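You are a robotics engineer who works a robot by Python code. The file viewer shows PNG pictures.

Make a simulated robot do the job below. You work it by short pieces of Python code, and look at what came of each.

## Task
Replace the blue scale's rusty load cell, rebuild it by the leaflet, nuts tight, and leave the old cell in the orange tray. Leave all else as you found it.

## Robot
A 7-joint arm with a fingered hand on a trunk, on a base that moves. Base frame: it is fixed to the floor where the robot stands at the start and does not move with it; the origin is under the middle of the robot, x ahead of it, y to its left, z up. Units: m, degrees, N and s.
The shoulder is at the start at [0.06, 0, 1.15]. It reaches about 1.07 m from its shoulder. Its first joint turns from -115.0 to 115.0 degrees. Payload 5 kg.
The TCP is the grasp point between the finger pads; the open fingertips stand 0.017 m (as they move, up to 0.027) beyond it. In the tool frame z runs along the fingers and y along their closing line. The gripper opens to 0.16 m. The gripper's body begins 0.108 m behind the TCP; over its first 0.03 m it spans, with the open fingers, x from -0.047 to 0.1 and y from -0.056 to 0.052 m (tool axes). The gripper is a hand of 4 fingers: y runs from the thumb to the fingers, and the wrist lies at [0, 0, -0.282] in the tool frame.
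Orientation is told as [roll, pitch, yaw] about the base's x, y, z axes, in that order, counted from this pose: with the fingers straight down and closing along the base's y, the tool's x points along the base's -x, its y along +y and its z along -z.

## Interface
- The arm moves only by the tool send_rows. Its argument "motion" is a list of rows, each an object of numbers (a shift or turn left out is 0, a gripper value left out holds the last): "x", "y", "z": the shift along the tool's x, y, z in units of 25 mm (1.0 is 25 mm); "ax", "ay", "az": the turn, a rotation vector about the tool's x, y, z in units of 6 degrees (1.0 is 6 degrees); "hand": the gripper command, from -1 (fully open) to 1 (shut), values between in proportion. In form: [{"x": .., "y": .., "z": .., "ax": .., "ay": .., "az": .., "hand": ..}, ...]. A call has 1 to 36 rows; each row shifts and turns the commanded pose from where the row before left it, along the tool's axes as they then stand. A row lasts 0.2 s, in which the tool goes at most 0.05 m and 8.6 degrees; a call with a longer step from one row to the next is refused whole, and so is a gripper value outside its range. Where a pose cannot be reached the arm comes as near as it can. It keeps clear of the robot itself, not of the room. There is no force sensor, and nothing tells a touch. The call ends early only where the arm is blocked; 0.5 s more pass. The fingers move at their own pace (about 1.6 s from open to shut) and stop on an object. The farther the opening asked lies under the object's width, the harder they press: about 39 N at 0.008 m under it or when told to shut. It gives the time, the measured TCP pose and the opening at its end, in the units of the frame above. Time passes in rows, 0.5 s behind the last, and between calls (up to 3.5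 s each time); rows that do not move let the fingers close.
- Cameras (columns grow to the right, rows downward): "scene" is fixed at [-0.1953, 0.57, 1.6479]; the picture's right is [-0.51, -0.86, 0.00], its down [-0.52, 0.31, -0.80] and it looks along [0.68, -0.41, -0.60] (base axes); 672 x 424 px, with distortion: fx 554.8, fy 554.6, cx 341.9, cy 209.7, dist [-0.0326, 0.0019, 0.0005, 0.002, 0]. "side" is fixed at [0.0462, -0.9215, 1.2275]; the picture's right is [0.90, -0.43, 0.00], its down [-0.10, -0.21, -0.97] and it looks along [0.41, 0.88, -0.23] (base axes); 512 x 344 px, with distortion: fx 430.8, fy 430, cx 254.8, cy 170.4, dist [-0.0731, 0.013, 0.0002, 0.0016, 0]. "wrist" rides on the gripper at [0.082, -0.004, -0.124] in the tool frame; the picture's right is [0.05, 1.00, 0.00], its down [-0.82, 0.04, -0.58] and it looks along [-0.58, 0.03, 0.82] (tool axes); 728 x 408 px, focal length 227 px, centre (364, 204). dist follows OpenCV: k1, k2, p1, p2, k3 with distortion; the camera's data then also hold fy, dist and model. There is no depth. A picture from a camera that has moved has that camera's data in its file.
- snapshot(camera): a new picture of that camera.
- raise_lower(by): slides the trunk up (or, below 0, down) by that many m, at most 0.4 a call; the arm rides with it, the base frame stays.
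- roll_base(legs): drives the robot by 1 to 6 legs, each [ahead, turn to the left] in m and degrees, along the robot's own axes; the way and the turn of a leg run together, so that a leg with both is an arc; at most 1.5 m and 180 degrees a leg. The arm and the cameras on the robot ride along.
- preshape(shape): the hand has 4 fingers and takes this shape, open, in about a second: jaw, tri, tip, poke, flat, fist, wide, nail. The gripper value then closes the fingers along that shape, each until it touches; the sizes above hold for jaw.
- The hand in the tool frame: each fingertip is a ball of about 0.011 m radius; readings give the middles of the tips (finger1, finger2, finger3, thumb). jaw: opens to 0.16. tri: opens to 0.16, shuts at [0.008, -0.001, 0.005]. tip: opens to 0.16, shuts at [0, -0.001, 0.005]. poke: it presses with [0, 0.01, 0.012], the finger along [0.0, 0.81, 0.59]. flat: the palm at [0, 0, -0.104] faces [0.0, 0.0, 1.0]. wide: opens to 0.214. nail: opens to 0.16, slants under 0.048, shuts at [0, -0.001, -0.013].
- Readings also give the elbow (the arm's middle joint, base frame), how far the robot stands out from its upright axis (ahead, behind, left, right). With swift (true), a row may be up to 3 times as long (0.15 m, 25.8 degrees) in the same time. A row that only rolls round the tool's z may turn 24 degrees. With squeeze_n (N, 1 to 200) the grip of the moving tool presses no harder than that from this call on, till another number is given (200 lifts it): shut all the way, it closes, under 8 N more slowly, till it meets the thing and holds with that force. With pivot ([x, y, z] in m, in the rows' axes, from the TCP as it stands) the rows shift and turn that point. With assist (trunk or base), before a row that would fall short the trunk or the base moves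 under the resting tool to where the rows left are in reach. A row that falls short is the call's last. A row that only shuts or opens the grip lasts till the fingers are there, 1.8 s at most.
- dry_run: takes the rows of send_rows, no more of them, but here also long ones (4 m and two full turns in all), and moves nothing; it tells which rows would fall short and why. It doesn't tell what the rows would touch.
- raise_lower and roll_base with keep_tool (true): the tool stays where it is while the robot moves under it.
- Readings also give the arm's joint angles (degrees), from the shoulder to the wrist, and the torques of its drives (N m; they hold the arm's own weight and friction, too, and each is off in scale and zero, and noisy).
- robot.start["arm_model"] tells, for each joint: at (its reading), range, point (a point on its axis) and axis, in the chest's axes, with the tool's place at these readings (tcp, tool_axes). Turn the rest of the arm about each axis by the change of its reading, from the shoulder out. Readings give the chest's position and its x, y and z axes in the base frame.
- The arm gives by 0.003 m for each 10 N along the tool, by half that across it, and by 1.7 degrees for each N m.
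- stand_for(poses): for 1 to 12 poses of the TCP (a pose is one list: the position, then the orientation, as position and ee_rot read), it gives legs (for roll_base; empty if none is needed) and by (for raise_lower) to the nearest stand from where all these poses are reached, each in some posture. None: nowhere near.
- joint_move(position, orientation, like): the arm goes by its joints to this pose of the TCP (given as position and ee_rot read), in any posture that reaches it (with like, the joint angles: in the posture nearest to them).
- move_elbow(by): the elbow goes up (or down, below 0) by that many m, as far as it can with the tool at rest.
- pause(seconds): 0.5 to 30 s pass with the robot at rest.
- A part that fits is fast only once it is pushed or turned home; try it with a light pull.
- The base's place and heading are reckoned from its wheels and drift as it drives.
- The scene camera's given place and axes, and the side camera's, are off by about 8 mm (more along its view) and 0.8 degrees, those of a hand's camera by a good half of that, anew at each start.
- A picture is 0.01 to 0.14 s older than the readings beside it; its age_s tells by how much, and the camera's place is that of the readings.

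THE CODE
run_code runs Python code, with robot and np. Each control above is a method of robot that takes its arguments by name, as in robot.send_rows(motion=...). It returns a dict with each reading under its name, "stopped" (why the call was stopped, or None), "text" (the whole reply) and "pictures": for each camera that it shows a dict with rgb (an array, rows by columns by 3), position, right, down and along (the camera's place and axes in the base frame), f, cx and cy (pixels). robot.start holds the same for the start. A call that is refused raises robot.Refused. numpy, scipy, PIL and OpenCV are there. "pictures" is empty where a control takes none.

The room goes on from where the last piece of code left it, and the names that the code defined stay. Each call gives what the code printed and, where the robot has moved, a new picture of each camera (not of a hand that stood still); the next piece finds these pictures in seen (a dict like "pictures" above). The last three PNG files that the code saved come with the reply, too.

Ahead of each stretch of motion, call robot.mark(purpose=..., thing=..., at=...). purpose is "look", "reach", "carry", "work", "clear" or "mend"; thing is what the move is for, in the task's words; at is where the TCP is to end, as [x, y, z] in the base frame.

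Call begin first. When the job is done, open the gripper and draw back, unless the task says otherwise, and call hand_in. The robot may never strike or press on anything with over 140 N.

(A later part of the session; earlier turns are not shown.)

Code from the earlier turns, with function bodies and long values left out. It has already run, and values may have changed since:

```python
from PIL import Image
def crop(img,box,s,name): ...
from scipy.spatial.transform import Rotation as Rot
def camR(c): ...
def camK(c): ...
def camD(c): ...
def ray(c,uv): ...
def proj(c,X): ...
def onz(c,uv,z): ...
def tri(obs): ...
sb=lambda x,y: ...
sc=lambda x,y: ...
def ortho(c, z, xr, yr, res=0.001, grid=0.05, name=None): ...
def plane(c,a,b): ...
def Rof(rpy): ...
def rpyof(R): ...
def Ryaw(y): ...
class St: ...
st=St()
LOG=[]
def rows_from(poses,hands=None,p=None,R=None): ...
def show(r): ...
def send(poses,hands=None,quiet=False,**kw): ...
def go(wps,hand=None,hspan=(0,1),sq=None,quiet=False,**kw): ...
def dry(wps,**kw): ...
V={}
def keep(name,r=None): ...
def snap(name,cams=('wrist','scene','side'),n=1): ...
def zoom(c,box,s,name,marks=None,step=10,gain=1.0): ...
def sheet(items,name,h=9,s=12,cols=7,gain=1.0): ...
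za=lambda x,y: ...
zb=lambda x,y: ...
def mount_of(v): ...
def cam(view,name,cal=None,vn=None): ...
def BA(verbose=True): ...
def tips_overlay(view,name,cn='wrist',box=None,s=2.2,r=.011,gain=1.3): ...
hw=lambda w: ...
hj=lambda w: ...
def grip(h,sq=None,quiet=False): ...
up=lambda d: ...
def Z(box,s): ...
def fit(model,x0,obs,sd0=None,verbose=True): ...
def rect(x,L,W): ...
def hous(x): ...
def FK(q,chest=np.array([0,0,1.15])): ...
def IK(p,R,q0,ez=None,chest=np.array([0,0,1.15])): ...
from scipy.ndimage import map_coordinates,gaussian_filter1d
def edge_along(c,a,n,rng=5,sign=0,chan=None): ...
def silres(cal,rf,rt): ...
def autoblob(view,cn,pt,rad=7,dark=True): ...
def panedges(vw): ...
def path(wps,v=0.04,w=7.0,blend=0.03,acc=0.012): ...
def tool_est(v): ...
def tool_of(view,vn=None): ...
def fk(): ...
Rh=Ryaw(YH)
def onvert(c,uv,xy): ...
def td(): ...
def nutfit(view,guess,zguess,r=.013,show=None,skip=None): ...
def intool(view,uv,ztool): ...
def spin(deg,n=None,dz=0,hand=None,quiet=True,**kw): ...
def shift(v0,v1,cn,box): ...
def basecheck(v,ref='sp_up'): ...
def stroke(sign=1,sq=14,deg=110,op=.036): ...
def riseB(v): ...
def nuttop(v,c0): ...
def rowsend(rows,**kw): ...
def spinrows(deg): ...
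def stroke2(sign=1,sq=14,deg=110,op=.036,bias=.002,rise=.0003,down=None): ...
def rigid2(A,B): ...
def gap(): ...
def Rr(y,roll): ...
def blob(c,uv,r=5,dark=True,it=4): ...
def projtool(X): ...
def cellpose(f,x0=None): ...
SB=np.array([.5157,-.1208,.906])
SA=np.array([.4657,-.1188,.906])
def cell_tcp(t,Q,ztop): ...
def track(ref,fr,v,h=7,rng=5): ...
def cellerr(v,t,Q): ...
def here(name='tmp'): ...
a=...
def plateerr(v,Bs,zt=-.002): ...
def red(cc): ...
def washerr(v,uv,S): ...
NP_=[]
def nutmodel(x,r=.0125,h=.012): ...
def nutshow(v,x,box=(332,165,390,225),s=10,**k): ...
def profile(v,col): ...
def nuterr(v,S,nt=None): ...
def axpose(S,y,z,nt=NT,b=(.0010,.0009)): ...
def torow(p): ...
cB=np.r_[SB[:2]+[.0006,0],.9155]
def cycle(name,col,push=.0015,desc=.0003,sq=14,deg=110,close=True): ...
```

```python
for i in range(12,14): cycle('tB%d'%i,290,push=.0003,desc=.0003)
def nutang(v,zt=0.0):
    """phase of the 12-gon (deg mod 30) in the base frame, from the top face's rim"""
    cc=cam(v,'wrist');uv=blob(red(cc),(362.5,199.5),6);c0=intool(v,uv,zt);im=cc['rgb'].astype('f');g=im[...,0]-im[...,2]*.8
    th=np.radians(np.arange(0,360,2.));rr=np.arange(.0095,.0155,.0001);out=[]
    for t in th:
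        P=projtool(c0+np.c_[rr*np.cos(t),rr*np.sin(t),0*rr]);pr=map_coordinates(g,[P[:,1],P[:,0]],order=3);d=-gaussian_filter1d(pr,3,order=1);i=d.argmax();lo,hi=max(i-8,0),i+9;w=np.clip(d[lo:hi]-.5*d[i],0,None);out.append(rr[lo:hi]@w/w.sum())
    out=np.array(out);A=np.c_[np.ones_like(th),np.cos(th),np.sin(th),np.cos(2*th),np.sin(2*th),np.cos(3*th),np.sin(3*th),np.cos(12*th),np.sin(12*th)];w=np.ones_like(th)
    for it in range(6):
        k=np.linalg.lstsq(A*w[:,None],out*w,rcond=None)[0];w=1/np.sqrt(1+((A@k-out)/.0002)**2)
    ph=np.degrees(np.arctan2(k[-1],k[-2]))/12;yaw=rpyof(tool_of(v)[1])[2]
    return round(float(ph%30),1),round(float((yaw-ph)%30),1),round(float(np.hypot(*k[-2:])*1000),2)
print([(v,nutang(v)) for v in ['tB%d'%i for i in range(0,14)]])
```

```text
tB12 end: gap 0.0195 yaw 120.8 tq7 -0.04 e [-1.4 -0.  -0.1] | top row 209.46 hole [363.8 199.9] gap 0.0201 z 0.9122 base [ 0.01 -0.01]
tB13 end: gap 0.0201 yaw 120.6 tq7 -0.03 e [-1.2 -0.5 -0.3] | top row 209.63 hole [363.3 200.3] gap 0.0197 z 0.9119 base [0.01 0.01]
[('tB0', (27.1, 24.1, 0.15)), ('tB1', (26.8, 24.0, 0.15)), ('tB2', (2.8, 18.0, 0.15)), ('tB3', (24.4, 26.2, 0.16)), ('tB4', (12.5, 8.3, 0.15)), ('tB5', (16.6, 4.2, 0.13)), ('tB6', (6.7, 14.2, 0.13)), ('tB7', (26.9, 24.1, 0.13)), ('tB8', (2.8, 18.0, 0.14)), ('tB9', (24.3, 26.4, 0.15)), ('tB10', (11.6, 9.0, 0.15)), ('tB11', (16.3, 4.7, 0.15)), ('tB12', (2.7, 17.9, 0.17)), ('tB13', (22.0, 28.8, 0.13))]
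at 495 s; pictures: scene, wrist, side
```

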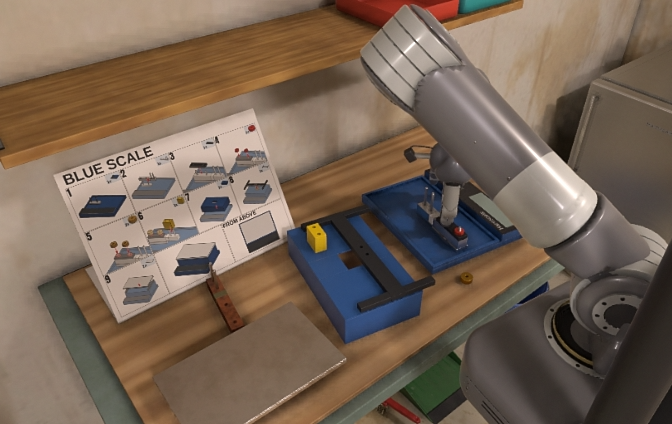

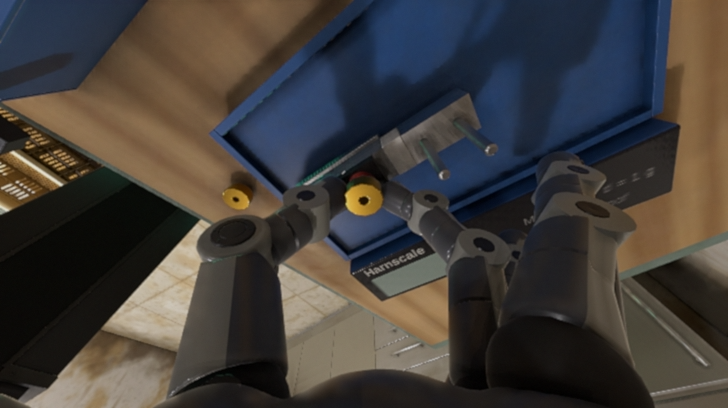

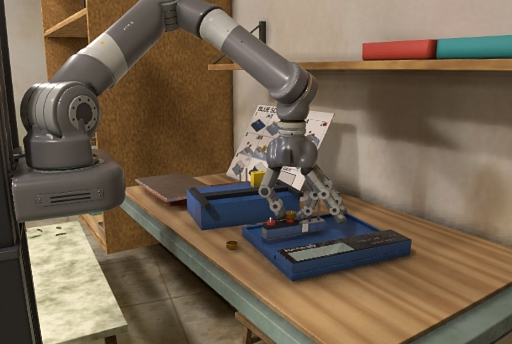

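```python
def step(name,deg,sq=None,push=0):
    rows=([dict(z=push/.025)] if push else [])+spinrows(-deg)
    r=rowsend(rows,**({} if sq is None else dict(squeeze_n=sq)));snap(name,n=3)
    tq=[robot.snapshot(camera='side')['joint torques'][6] for _ in range(6)]
    sh=[shift('w7',name,'side',(282,255,312,284))[0],shift('w7',name,'side',(392,230,418,262))[0]]
    p,R=tool_of(name)
    print(name,'yaw cmd %.1f'%(rpyof(st.R)[2]%360),'lag %.2f'%np.degrees(Rot.from_matrix(R@st.R.T).as_rotvec()[2]),'tq7',r['joint torques'][6],np.round(np.mean(tq),3),'gap %.4f'%gap(),'phase',nutang(name),'hole',blob(red(cam(name,'wrist')),(362.5,199.5),6).round(1),'e',((p-st.p)*1000).round(1),'base',sh)
    return np.mean(tq),max(np.abs(sh[0]).max(),np.abs(sh[1]).max())
a=step('tB14',55,push=.0003)
if abs(a[0]+.05)<.15 and a[1]<.3: a=step('tB15',55)
```

```text
Traceback (most recent call last):
  File "code126", line 9, in <module>
    a=step('tB14',55,push=.0003)
  File "code126", line 4, in step
    tq=[robot.snapshot(camera='side')['joint torques'][6] for _ in range(6)]
        ~~~~~~~~~~~~~~~~~~~~~~~~~~~~~^^^^^^^^^^^^^^^^^
KeyError: 'joint torques'
at 497 s; pictures: scene, wrist, side
```

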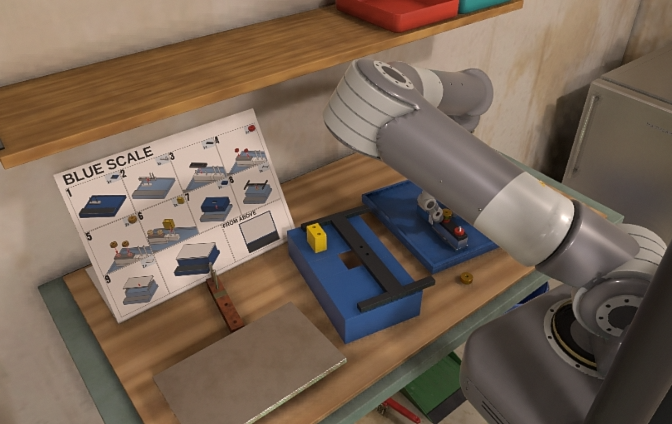

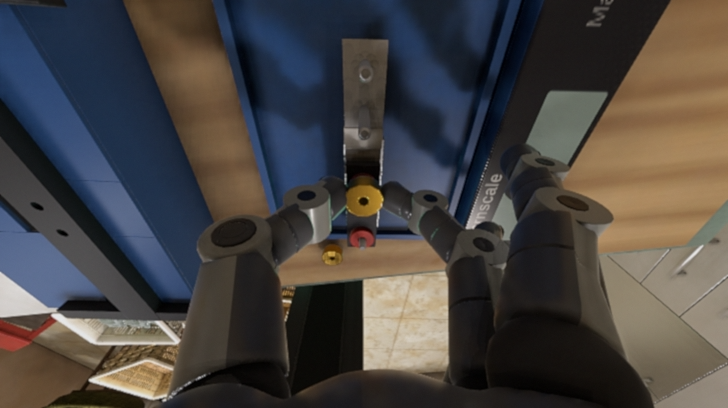

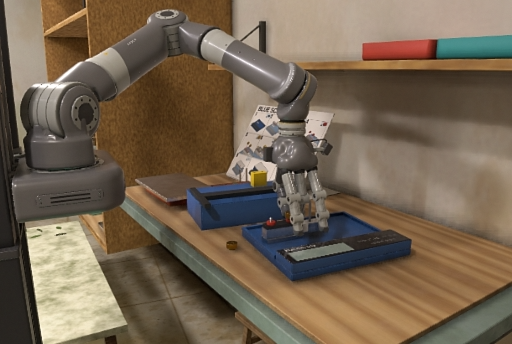

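```python
def report(name):
    r=st.last;sh=[shift('w7',name,'side',(282,255,312,284))[0],shift('w7',name,'side',(392,230,418,262))[0]]
    p,R=tool_of(name)
    print(name,'yaw cmd %.1f'%(rpyof(st.R)[2]%360),'lag %.2f'%np.degrees(Rot.from_matrix(R@st.R.T).as_rotvec()[2]),'tq7',r['joint torques'][6],'gap %.4f'%gap(),'phase',nutang(name),'hole',blob(red(cam(name,'wrist')),(362.5,199.5),6).round(1),'e',((p-st.p)*1000).round(1),'base',sh)
    return r['joint torques'][6],max(np.abs(sh[0]).max(),np.abs(sh[1]).max())
def step(name,deg,sq=None,push=0):
    rowsend(([dict(z=push/.025)] if push else [])+spinrows(-deg),**({} if sq is None else dict(squeeze_n=sq)));snap(name,n=3);return report(name)
a=report('tB14')
if abs(a[0]+.05)<.17 and a[1]<.3: a=step('tB15',55)
```

```text
tB14 yaw cmd 176.0 lag 0.07 tq7 -0.1 gap 0.0198 phase (17.4, 8.6, 0.1) hole [363.1 201. ] e [-0.9 -0.7 -1. ] base [array([ 0.04, -0.04]), array([ 0.01, -0.  ])]
tB15 yaw cmd 121.0 lag -0.58 tq7 -0.08 gap 0.0198 phase (11.5, 19.0, 0.08) hole [363.3 201.3] e [-0.3 -0.5 -0.7] base [array([-0.02,  0.05]), array([0.05, 0.04])]
at 498 s; pictures: scene, wrist, side
```

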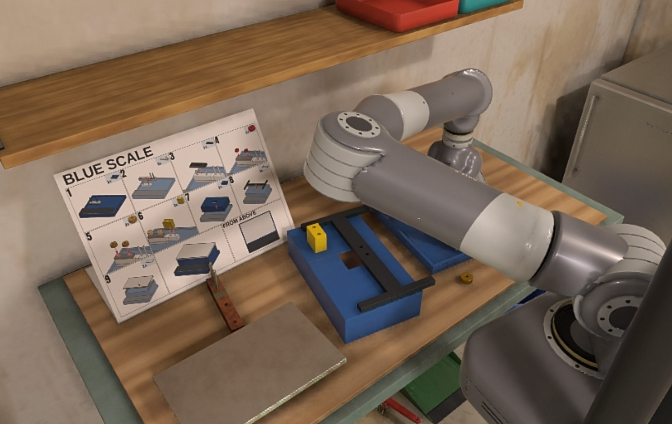

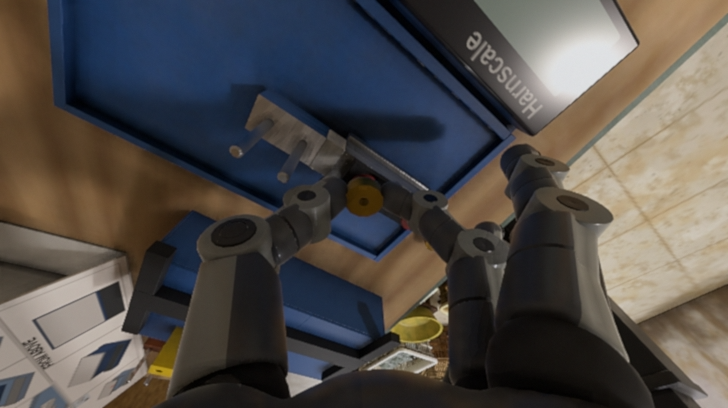

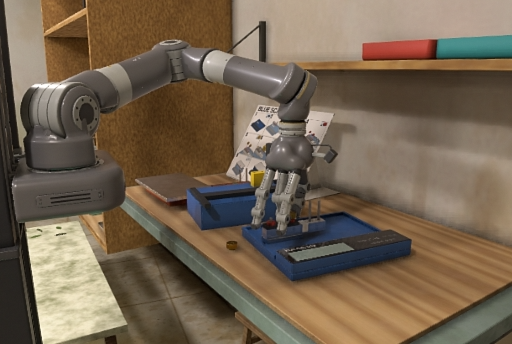

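```python
def regrip(name,col,deg=110,sq=25,dz=0):
    rowsend([dict(hand=hj(.036))]+([dict(z=dz/.025)] if dz else [])+spinrows(deg)+[dict(hand=1.0)],squeeze_n=sq);snap(name,n=4);print('top row %.2f'%nuttop(name,col));return report(name)
regrip('tB16',290)
for i in range(17,21):
    a=step('tB%d'%i,27.5,push=.001 if i==17 else 0)
    if abs(a[0]+.05)>.17 or a[1]>.3: break
```

```text
top row 209.77
tB16 yaw cmd 231.0 lag -0.21 tq7 -0.06 gap 0.0194 phase (9.5, 11.3, 0.14) hole [363.8 200.2] e [-0.7 -1.4 -1.2] base [array([0.03, 0.  ]), array([-0.02, -0.01])]
tB17 yaw cmd 203.5 lag -0.12 tq7 0.01 gap 0.0194 phase (11.4, 12.0, 0.14) hole [363.8 200.5] e [-0.8 -0.8 -0.8] base [array([0.1 , 0.08]), array([-0.01, -0.  ])]
tB18 yaw cmd 176.0 lag -0.21 tq7 0.03 gap 0.0194 phase (10.4, 15.4, 0.13) hole [364.  200.5] e [-1.3 -0.5 -0.4] base [array([ 0.03, -0.04]), array([-0.03, -0.03])]
tB19 yaw cmd 148.5 lag -0.12 tq7 -0.02 gap 0.0194 phase (9.2, 19.2, 0.14) hole [364.1 199.9] e [-1.3  0.7 -0.6] base [array([-0.04, -0.01]), array([-0.02, -0.01])]
tB20 yaw cmd 121.0 lag 0.03 tq7 0.09 gap 0.0194 phase (7.2, 23.8, 0.13) hole [363.9 199.7] e [-1.   0.7  0. ] base [array([-0.05, -0.01]), array([0.03, 0.05])]
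at 505 s; pictures: scene, wrist, side
```

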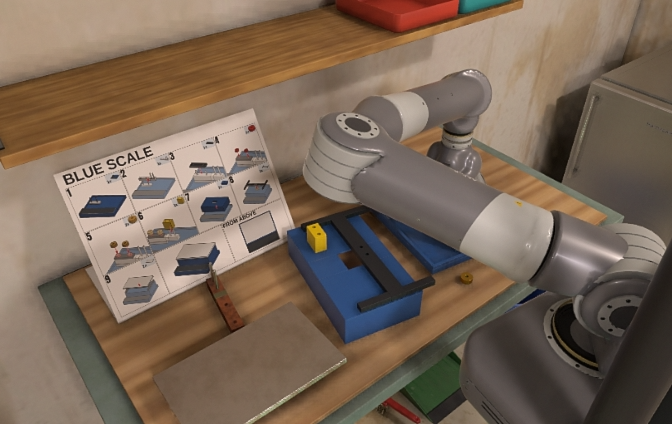

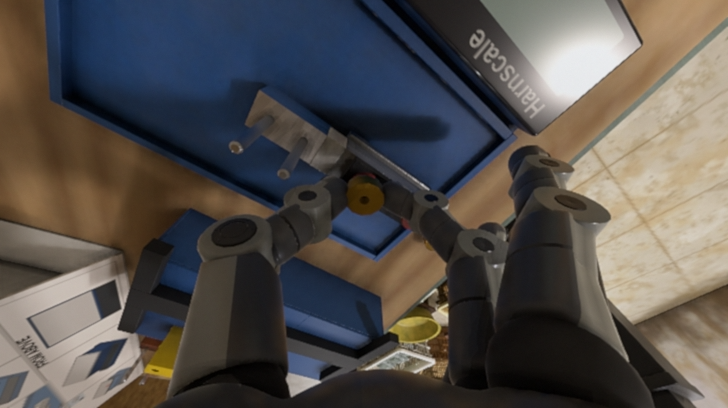

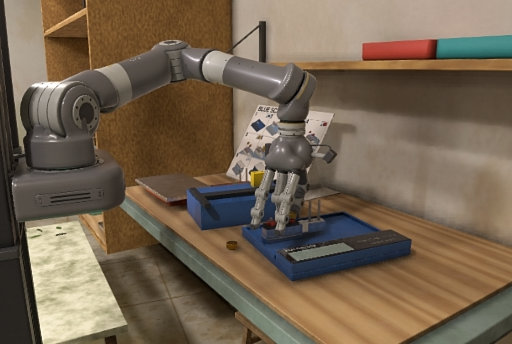

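```python
regrip('tB21',290,sq=30,dz=-.0007)
for i in range(22,26):
    a=step('tB%d'%i,18,push=.0015 if i==22 else 0)
    if abs(a[0]+.05)>.3 or a[1]>.25: break
```

```text
top row 209.93
tB21 yaw cmd 231.0 lag -0.14 tq7 -0.09 gap 0.0176 phase (27.2, 23.6, 0.19) hole [363.9 201. ] e [-0.2 -0.2 -1. ] base [array([ 0.03, -0.02]), array([-0.02, -0.02])]
tB22 yaw cmd 213.0 lag 0.38 tq7 0.29 gap 0.0182 phase (14.2, 19.2, 0.19) hole [363.5 200.3] e [-0.8 -1.2  0.1] base [array([ 0.05, -0.01]), array([-0.01, -0.02])]
at 510 s; pictures: scene, wrist, side
```

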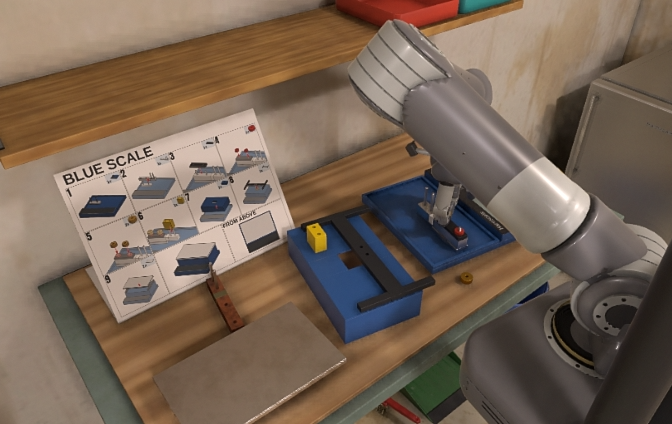

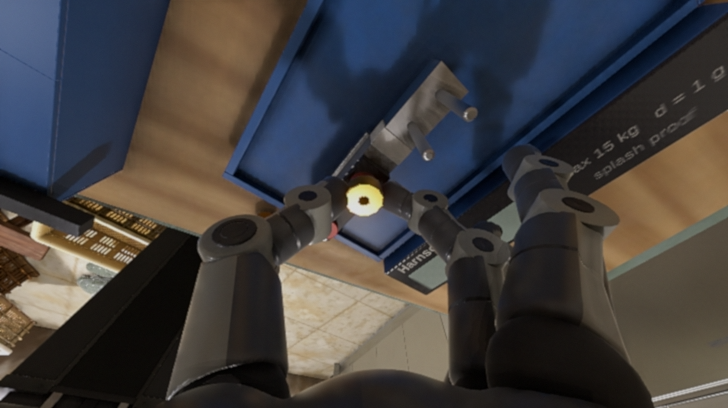

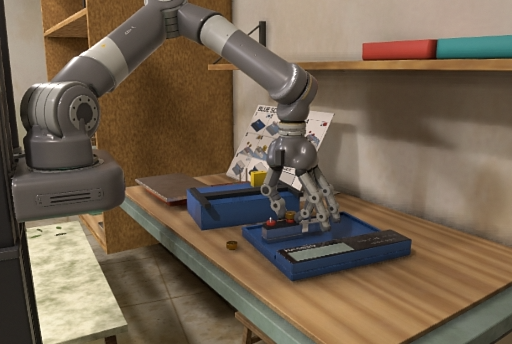

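```python
for i in range(23,25):
    a=step('tB%d'%i,9,push=.001 if i==23 else 0);print('   ',st.last['fingertips'][1],st.last['fingertips'][3])
    if abs(a[0]+.05)>.7 or a[1]>.25: break
Image.fromarray(np.hstack([zoom(cam(v,'wrist'),(325,165,400,230),6,None,gain=1.0) for v in ('tB21','tB22','tB%d'%i)])).save('a.png')
```

```text
tB23 yaw cmd 204.0 lag 0.85 tq7 0.44 gap 0.0182 phase (13.0, 11.8, 0.16) hole [363.8 200.6] e [-0.5 -1.   1. ] base [array([0.09, 0.05]), array([-0.02, -0.03])]
    [-0.0001, 0.0194, 0.0049] [0.0, -0.0214, 0.004]
tB24 yaw cmd 195.0 lag 0.80 tq7 0.52 gap 0.0182 phase (9.8, 6.0, 0.14) hole [363.9 201.5] e [-0.1 -0.2  0.9] base [array([0.14, 0.06]), array([-0.01, -0.03])]
    [-0.0001, 0.0194, 0.0049] [0.0, -0.0214, 0.004]
at 512 s; pictures: scene, wrist, side, a.png
```

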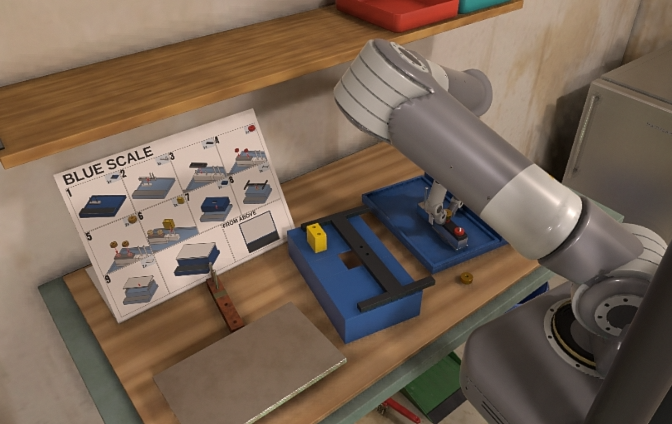

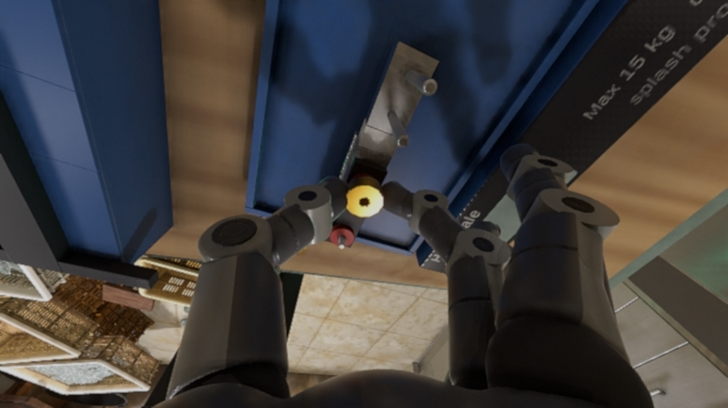

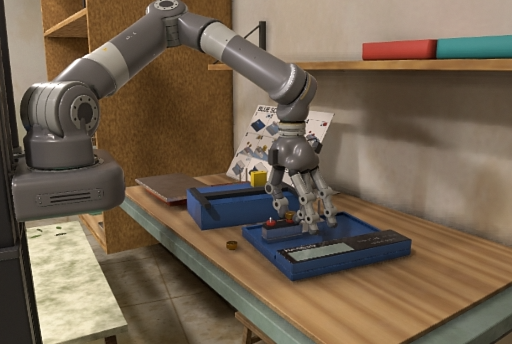

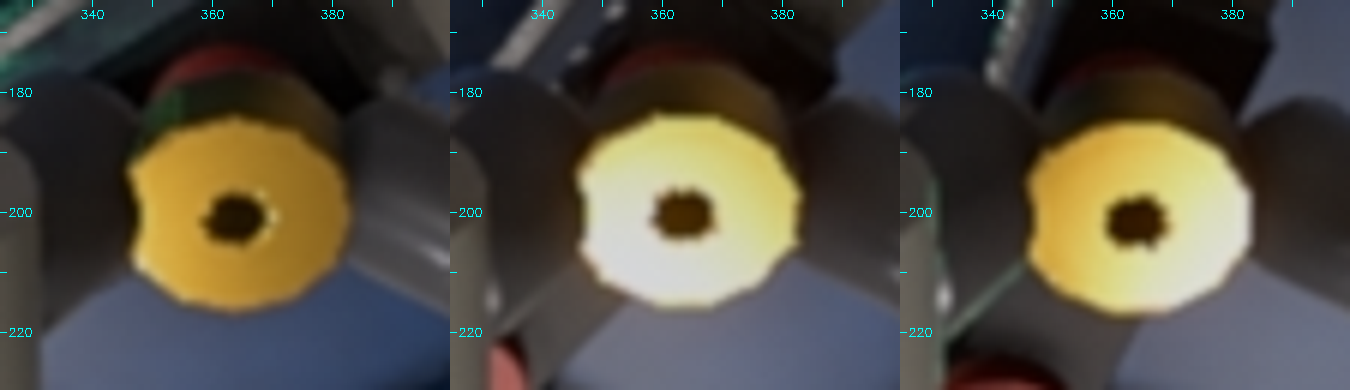

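```python
prev=nutang('tB24')[1]
for i in range(25,28):
    a=step('tB%d'%i,9,sq=38,push=.0007 if i==25 else 0);print('   ',st.last['fingertips'][1],st.last['fingertips'][3])
    ph=nutang('tB%d'%i)[1];d=(prev-ph+10)%30-10;prev=ph;print('    nut turned',round(d,1))
    if abs(a[0]+.05)>.9 or a[1]>.4 or d<2.5 or gap()<.016: break
Image.fromarray(np.hstack([zoom(cam(v,'wrist'),(325,165,400,230),6,None,gain=1.0) for v in ('tB24','tB%d'%i)])).save('a.png')
```

```text
tB25 yaw cmd 186.0 lag 0.84 tq7 0.64 gap 0.0175 phase (10.1, 26.8, 0.15) hole [364.  201.8] e [-0.2  0.   1.7] base [array([0.08, 0.03]), array([-0.03, -0.  ])]
    [-0.0001, 0.0194, 0.0049] [0.0002, -0.0207, 0.0027]
    nut turned 9.2
tB26 yaw cmd 177.0 lag 1.06 tq7 0.69 gap 0.0192 phase (6.1, 21.9, 0.13) hole [364.1 201.6] e [-0.5  0.   1.1] base [array([ 0.04, -0.04]), array([-0.02, -0.01])]
    [-0.0001, 0.0211, 0.0049] [0.0002, -0.0207, 0.0027]
    nut turned 4.9
tB27 yaw cmd 168.0 lag 0.25 tq7 0.11 gap 0.0159 phase (26.2, 22.1, 0.13) hole [364.7 195.6] e [-5.9  1.7 -0.7] base [array([ 0.06, -0.04]), array([ 0.  , -0.01])]
    [-0.0006, 0.0185, 0.0051] [-0.0004, -0.02, 0.003]
    nut turned -0.2
at 513 s; pictures: scene, wrist, side, a.png
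```

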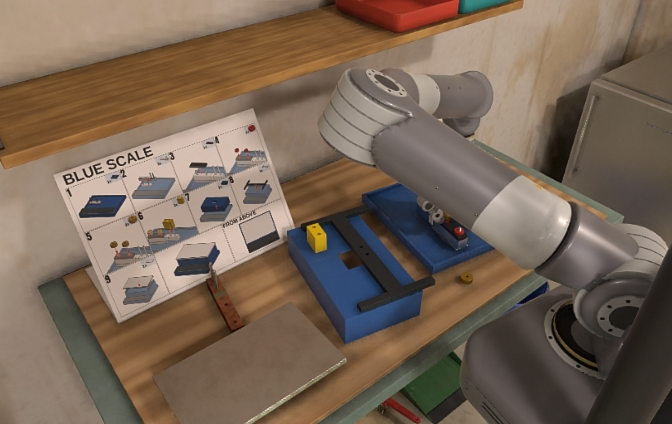

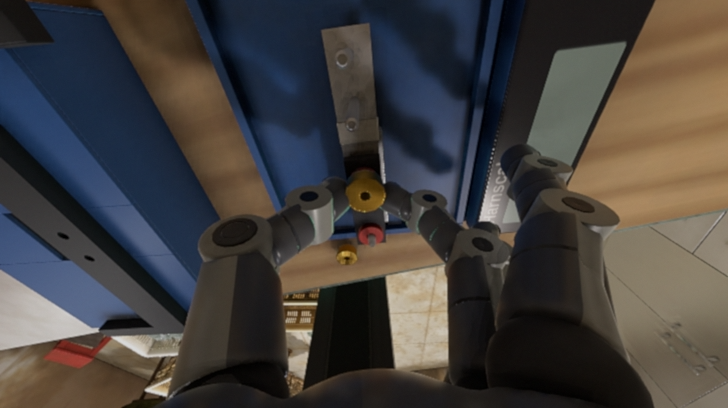

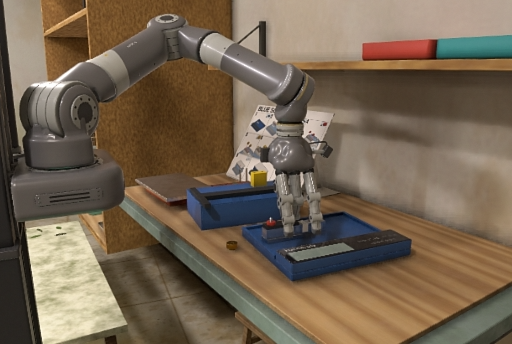

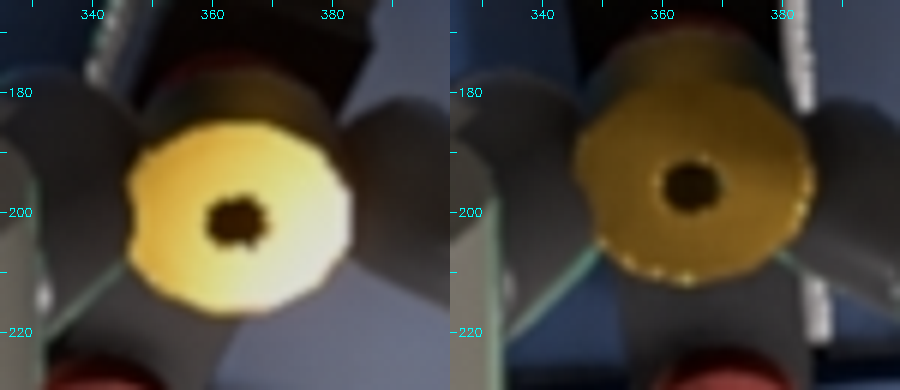

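```python
grip(hj(.037),14)
cc=red(cam('t1','wrist'));uv=blob(cc,(257,181),7);print(uv,onz(cc,uv,.8455),onz(cc,blob(cc,(361,190),6),.8455))
pnA=np.array([.3868,-.0803,.8503])
robot.mark(purpose='reach',thing='second brass nut',at=pnA.tolist())
p0=st.p.copy()
go([(p0+up(.04),st.R,.02),((.41,-.09,.945),Rh),(pnA+up(.04),Rh,.025),(pnA+up(.007),Rh,.008)],v=.035);fk();print(st.last['fingertips'])
snap('u1',n=2);cc=red(cam('u1','wrist'));uv=blob(cc,proj(cc,NP_[1])[0],6);print(uv,onz(cc,uv,.8455),nuttop('u1',290));basecheck('u1','w7')
tips_overlay('u1','a.png',box=(280,140,450,260),s=6)
zoom(V['u1']['pics']['scene'],(400,200,520,310),8,'b.png',gain=1.4)
```

```text
t 514.9 pos [0.5155, -0.1224, 0.907] rot [0.0, -0.1, 167.8] w 0.0362 stopped None
  err mm [-0.8 -1.6 -1.1] q [-43.2, 64.3, -79.6, 117.4, 46.9, 82.8, 9.9] tq [1.03, -16.58, -18.09, -2.58, -0.07, -0.3, -0.06]
  tips [[0.0305, 0.1223, -0.0133], [-0.0004, 0.0291, 0.0073], [-0.0301, 0.1232, -0.0136], [0.0009, -0.0313, 0.0043]]
[256.4764 182.1807] [ 0.3866 -0.0799  0.8455] [ 0.3782 -0.1511  0.8455]
t 518.0 pos [0.3862, -0.0821, 0.8564] rot [0.1, -0.1, 175.9] w 0.0361 stopped None
  err mm [-0.6 -1.8 -0.9] q [-53.5, 61.2, -76.8, 140.7, 60.6, 70.3, -6.4] tq [0.62, -13.86, -14.6, -1.56, 0.05, -0.46, -0.14]
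  est [ 0.3869 -0.0816  0.8559] est-cmd [ 0.1 -1.3 -1.4] [-0.16  0.03 -0.05]
[[0.0302, 0.1228, -0.0124], [-0.0004, 0.0291, 0.0073], [-0.0302, 0.1239, -0.0153], [0.0009, -0.0313, 0.0043]]
[362.2901 191.5051] [ 0.3863 -0.0804  0.8455] 210.10449728369713
  base shift px side (array([-0.02, -0.02]), 0.985) (array([0.1 , 0.13]), 0.991) scene (array([9.09, 0.48]), 0.63)
at 518 s; pictures: scene, wrist, side, a.png, b.png
```

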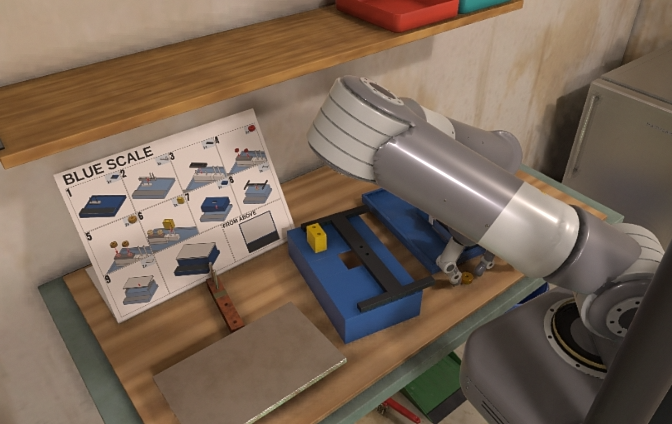

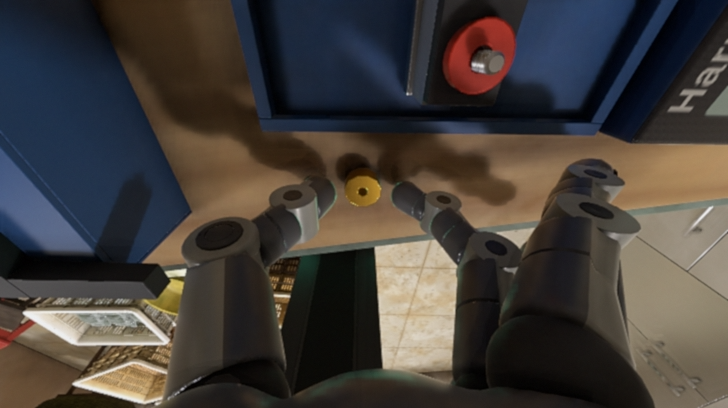

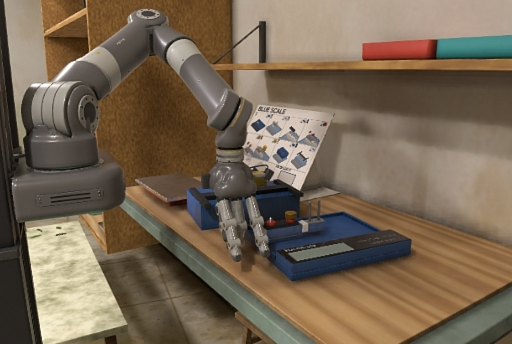

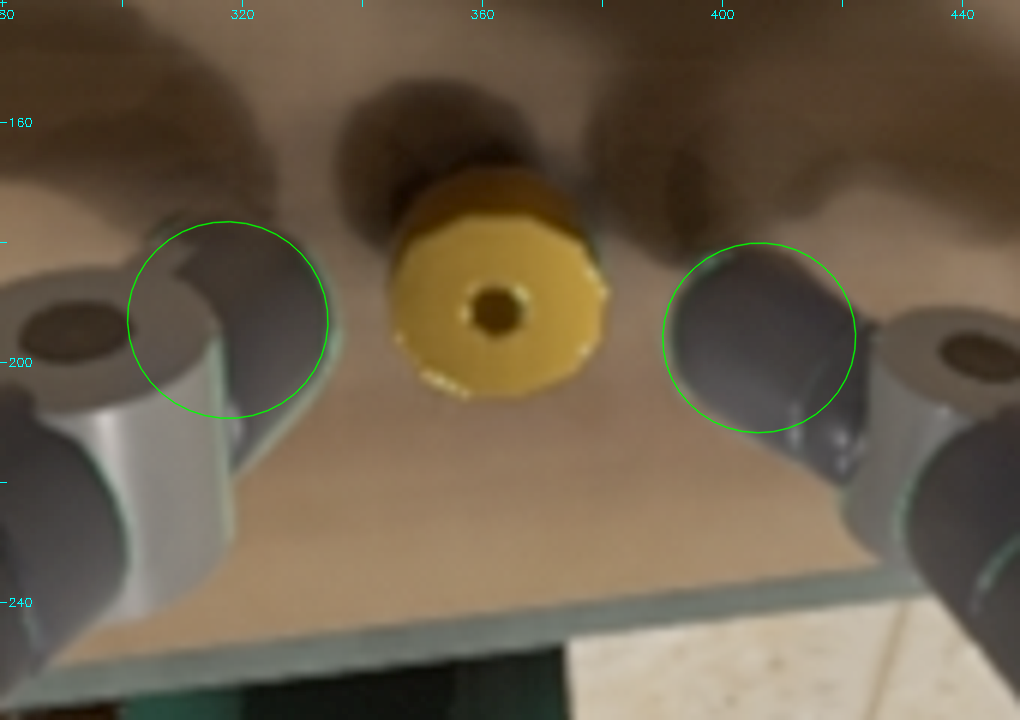

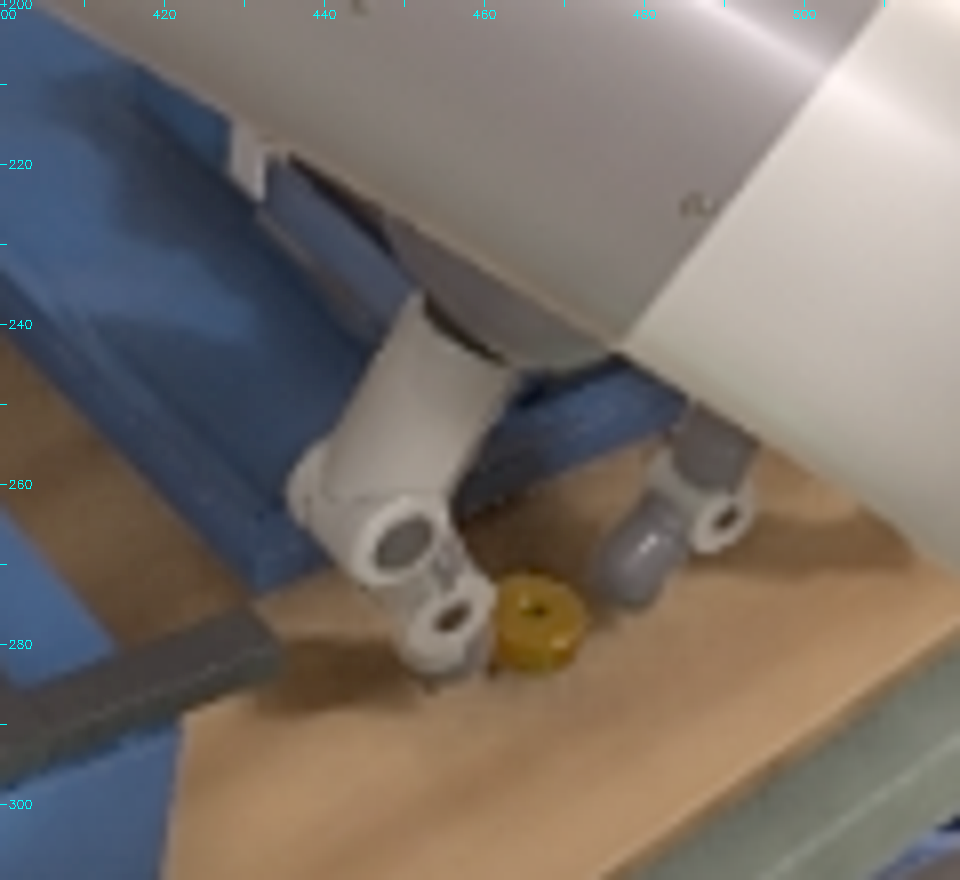

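```python
p1=pnA+[0,0,.0002]
go([(p1,Rh,.003)]);fk()
snap('u2',cams=('wrist',),n=2)
grip(1,14)
robot.mark(purpose='carry',thing='second brass nut',at=[.466,-.120,.916])
r=send([(p1+up(d),st.R) for d in (.002,.006,.012,.02,.026)]);print(r['fingertips'],gap());fk()
snap('u3',n=3)
xs=[np.r_[intool(v,blob(red(cam(v,'wrist')),(362,195),6),.004),0,0,np.radians(nutang(v,.004)[0])] for v in ('u2','u3')];print(xs)
Image.fromarray(np.hstack([nutshow(v,x) for v,x in zip(('u2','u3'),xs)])).save('a.png')
```

```text
t 519.2 pos [0.387, -0.0817, 0.8489] rot [-0.2, 0.2, 175.9] w 0.0363 stopped None
  err mm [ 0.2 -1.4 -1.6] q [-52.7, 62.1, -75.8, 140.7, 62.2, 70.8, -7.7] tq [1.12, -12.48, -10.84, -1.25, -0.03, -0.57, -0.06]
  est [ 0.3878 -0.0815  0.8499] est-cmd [ 1.  -1.2 -0.6] [ 0.19 -0.23 -0.09]
t 519.9 pos [0.3863, -0.0814, 0.852] rot [-0.4, 0.3, 175.9] w 0.0226 stopped None
  err mm [-0.5 -1.1  1.5] q [-52.7, 62.0, -75.8, 140.7, 62.0, 70.9, -7.6] tq [1.58, -12.84, -13.05, -1.39, -0.18, -1.12, -0.15]
  tips [[0.0297, 0.1225, -0.0119], [-0.0001, 0.0216, 0.0071], [-0.0302, 0.1239, -0.0153], [-0.0001, -0.0257, 0.0052]]
t 521.4 pos [0.385, -0.0816, 0.8758] rot [0.0, 0.0, 175.8] w 0.0219 stopped None
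  err mm [-1.8 -1.3 -0.7] q [-55.0, 59.6, -80.0, 141.0, 57.0, 71.5, -5.5] tq [0.87, -12.67, -14.03, -2.33, -0.05, -0.13, -0.06]
[[0.0304, 0.1026, 0.0012], [-0.0001, 0.0198, 0.0057], [-0.0304, 0.0963, 0.0038], [0.0003, -0.0227, 0.0043]] 0.019900000000000004
  est [ 0.3862 -0.0815  0.8758] est-cmd [-0.6 -1.2 -0.7] [-0.01 -0.09 -0.13]
[array([ 0.0004, -0.0009,  0.004 ,  0.    ,  0.    ,  0.2164]), array([-0.    , -0.0004,  0.004 ,  0.    ,  0.    ,  0.0977])]
at 521 s; pictures: scene, wrist, side, a.png
```

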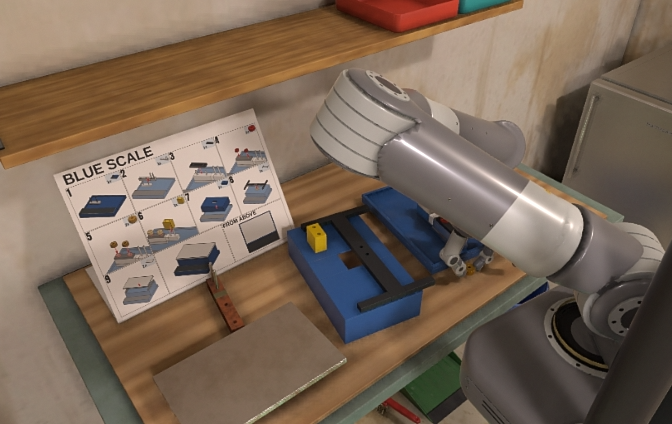

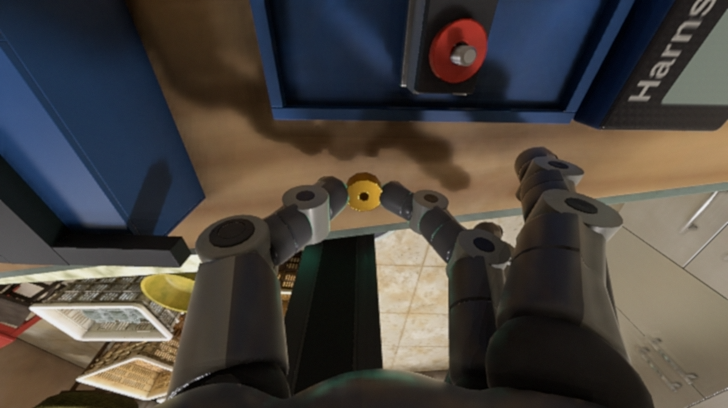

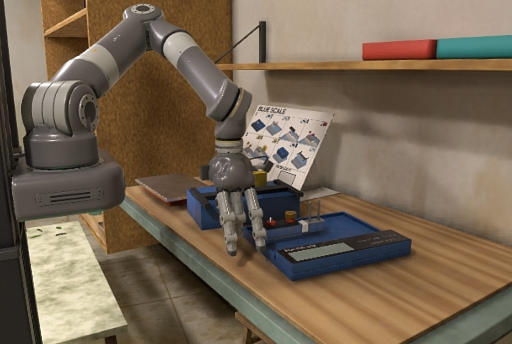

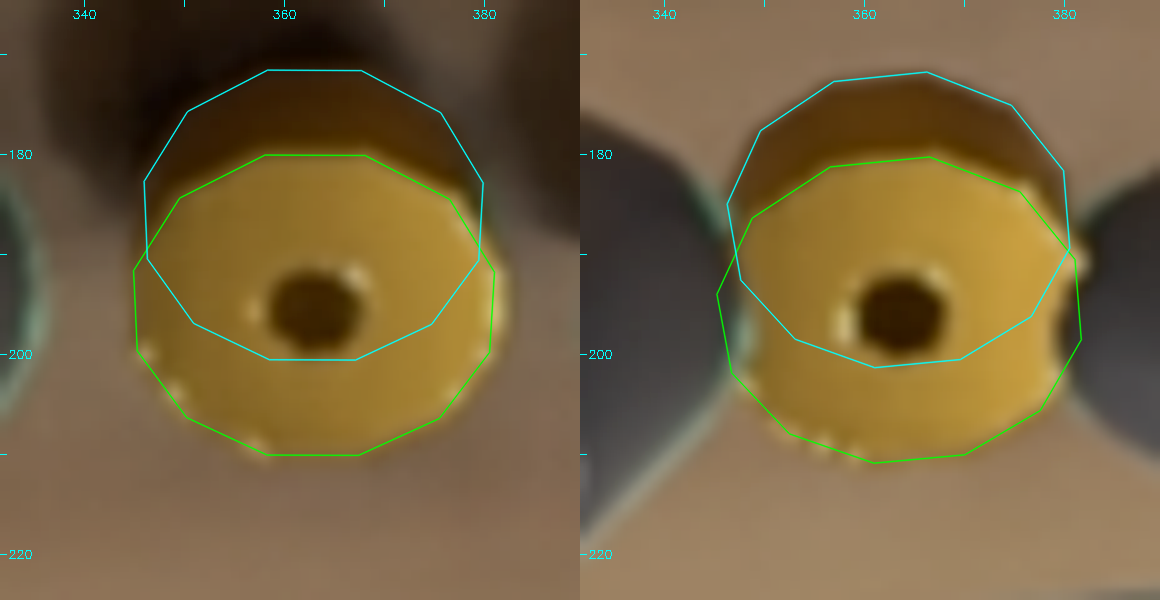

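```python
NT=np.array([0,-.0004,.004]);Rt=Ryaw(233)
ph=np.r_[(SA-Rt@NT)[:2],.929]+[.0003,.0015,.001]
go([(p1+up(.075),Ryaw(182),.025),(ph+[-.02,.005,.032],Ryaw(226),.03),(ph+up(.012),Rt,.012),(ph,Rt,.005)],v=.035);fk();print(st.last['fingertips'])
snap('u4',n=3);nuterr('u4',SA);cc=cam('u4','wrist');print(blob(red(cc),(363,196),6),blob(red(cam('u3','wrist')),(363,196),6))
print('nut B seen at',onz(cc,blob(red(cc),proj(cc,np.r_[SB[:2],.9105])[0],7),.9105))
Image.fromarray(np.hstack([nutshow('u3',xs[1]),nutshow('u4',xs[1])])).save('a.png')
zoom(V['u4']['pics']['side'],(245,195,305,240),18,'b.png',gain=1.5)
zoom(V['u4']['pics']['scene'],(430,195,485,255),16,'c.png',gain=1.5)
```

```text
t 524.8 pos [0.4675, -0.1199, 0.9279] rot [0.1, 0.1, -127.1] w 0.0218 stopped None
  err mm [ 1.1805 -2.3593 -2.1   ] q [-43.4, 43.9, -73.0, 125.7, 37.9, 63.4, -43.5] tq [0.26, -13.92, -13.43, -4.28, 0.11, -0.32, -0.06]
  est [ 0.4666 -0.1201  0.9277] est-cmd [ 0.3 -2.5 -2.3] [ 0.02 -0.17 -0.11]
[[0.0302, 0.0952, 0.0033], [-0.0001, 0.0198, 0.0057], [-0.0302, 0.095, 0.0043], [0.0003, -0.0227, 0.0043]]
   bore bottom - stud top mm [ 0.4 -0.8  2.4]
[363.1161 195.9683] [363.5502 196.2163]
nut B seen at [ 0.5161 -0.1223  0.9105]
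at 525 s; pictures: scene, wrist, side, a.png, b.png, c.png
```

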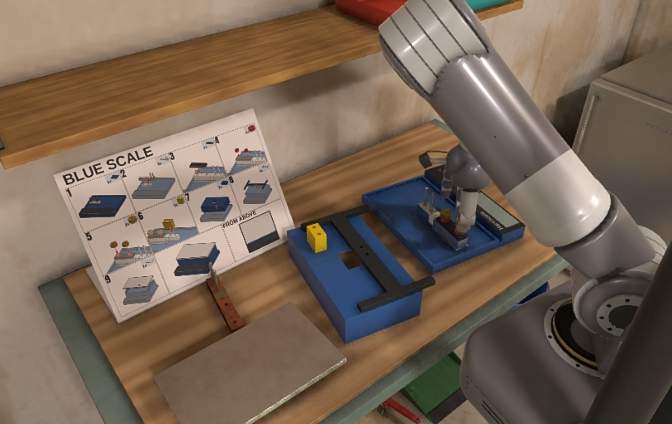

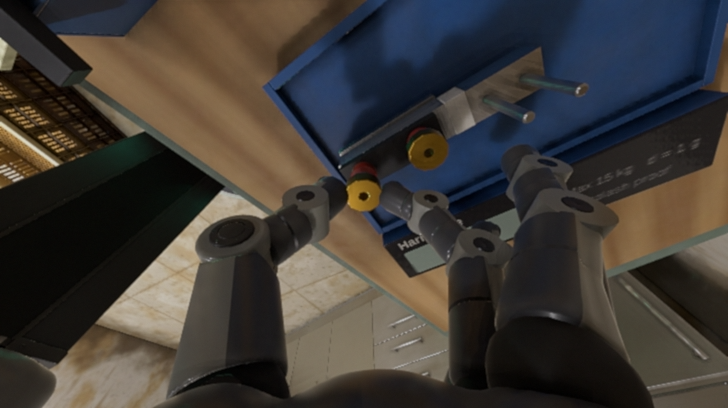

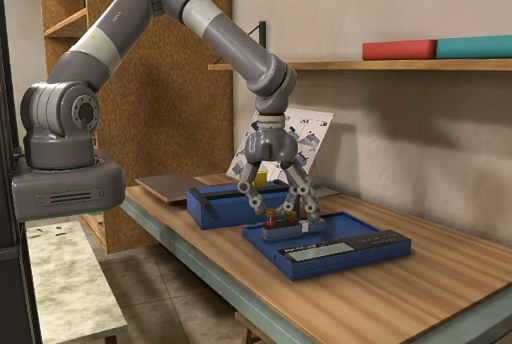

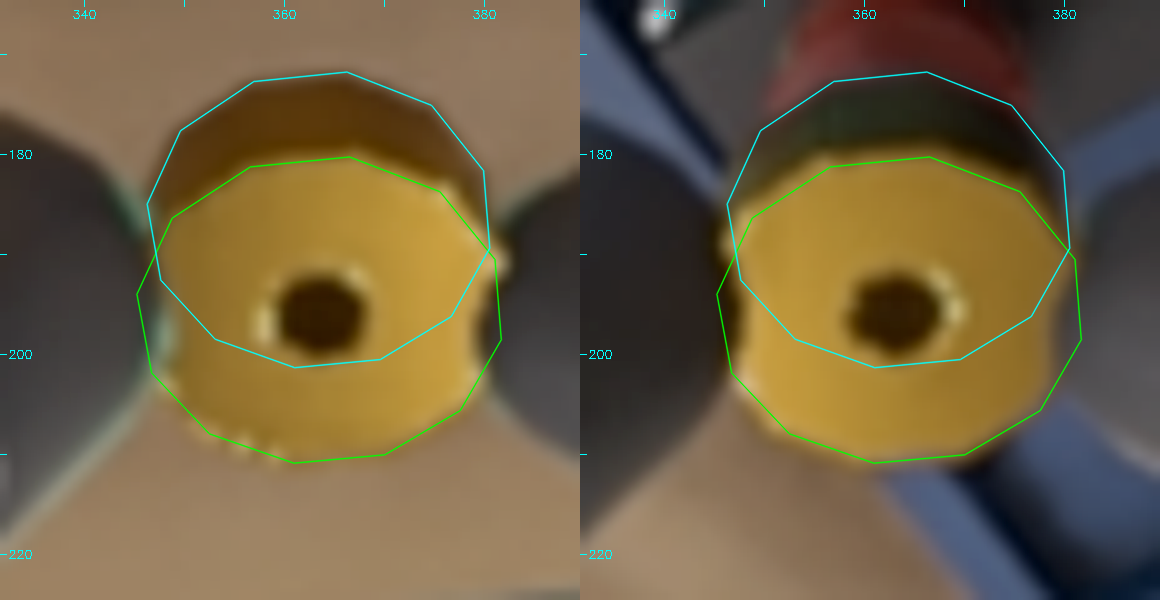

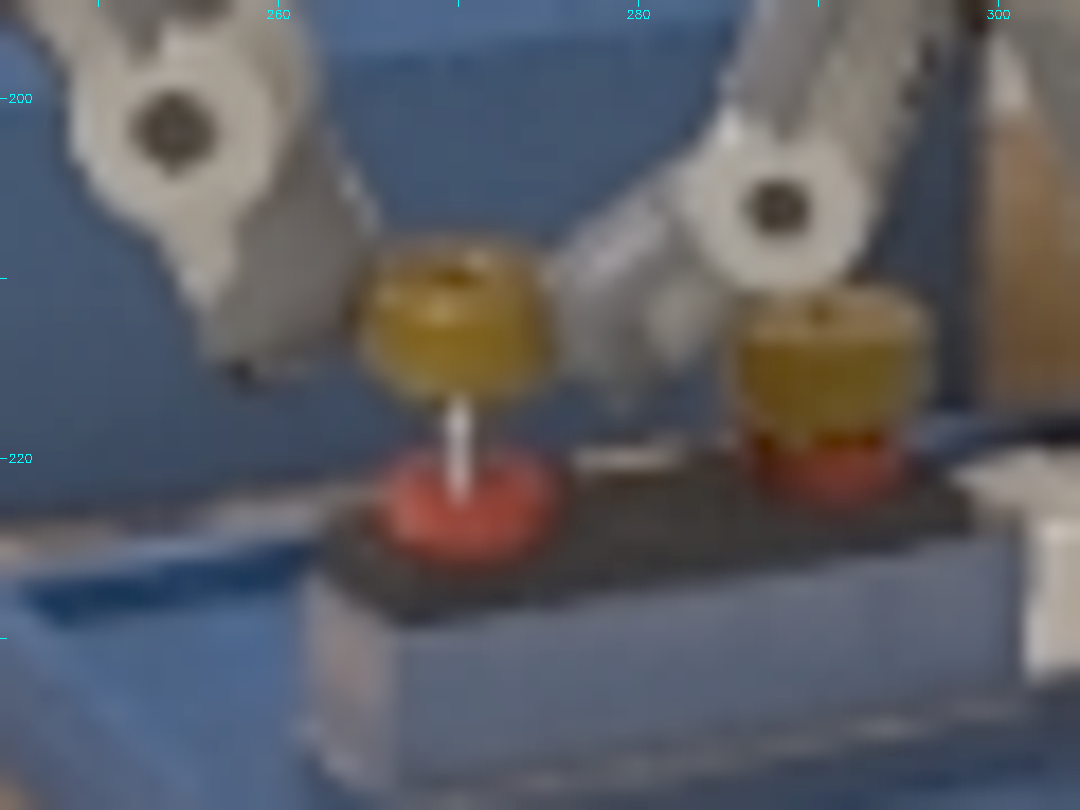

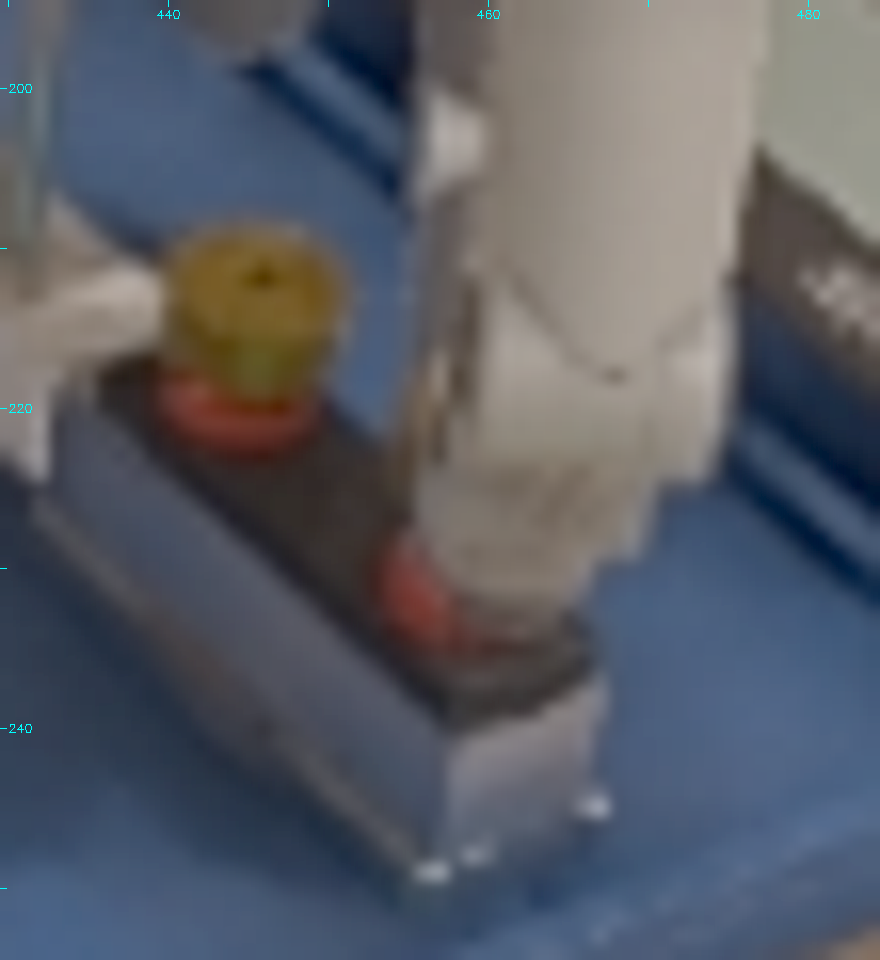

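```python
p0=st.p+[-.0001,0,0]
r=send([(p0+up(-d),Rt) for d in (.001,.003,.005,.007,.0085)]);fk();print(r['fingertips'])
snap('u5',n=3);nuterr('u5',SA);cc=cam('u5','wrist');print(blob(red(cc),(363,196),6),nuttop('u5',270),[(v,nuttop(v,270).round(2)) for v in ('nA12','nA13','nA14')])
Image.fromarray(np.hstack([nutshow('u4',xs[1]),nutshow('u5',xs[1])])).save('a.png')
zoom(V['u5']['pics']['side'],(245,195,305,240),18,'b.png',gain=1.5)
```

```text
t 526.0 pos [0.4666, -0.1195, 0.9211] rot [0.3, 0.1, -127.2] w 0.0209 stopped None
  err mm [ 0.3805 -1.9593 -0.4   ] q [-42.8, 44.4, -71.9, 125.9, 39.3, 62.4, -43.8] tq [0.49, -13.64, -11.29, -3.63, -0.19, 0.28, -0.15]
  est [ 0.4665 -0.1196  0.9206] est-cmd [ 0.3 -2.1 -0.9] [-0.08 -0.31 -0.15]
[[0.0302, 0.0952, 0.0033], [-0.0001, 0.0198, 0.0057], [-0.0302, 0.095, 0.0043], [0.0001, -0.0217, 0.0039]]
   bore bottom - stud top mm [ 0.6 -1.  -4.2]
[363.245  197.2835] 210.88836467266083 [('nA12', np.float64(211.14)), ('nA13', np.float64(211.03)), ('nA14', np.float64(210.56))]
at 526 s; pictures: scene, wrist, side, a.png, b.png
```

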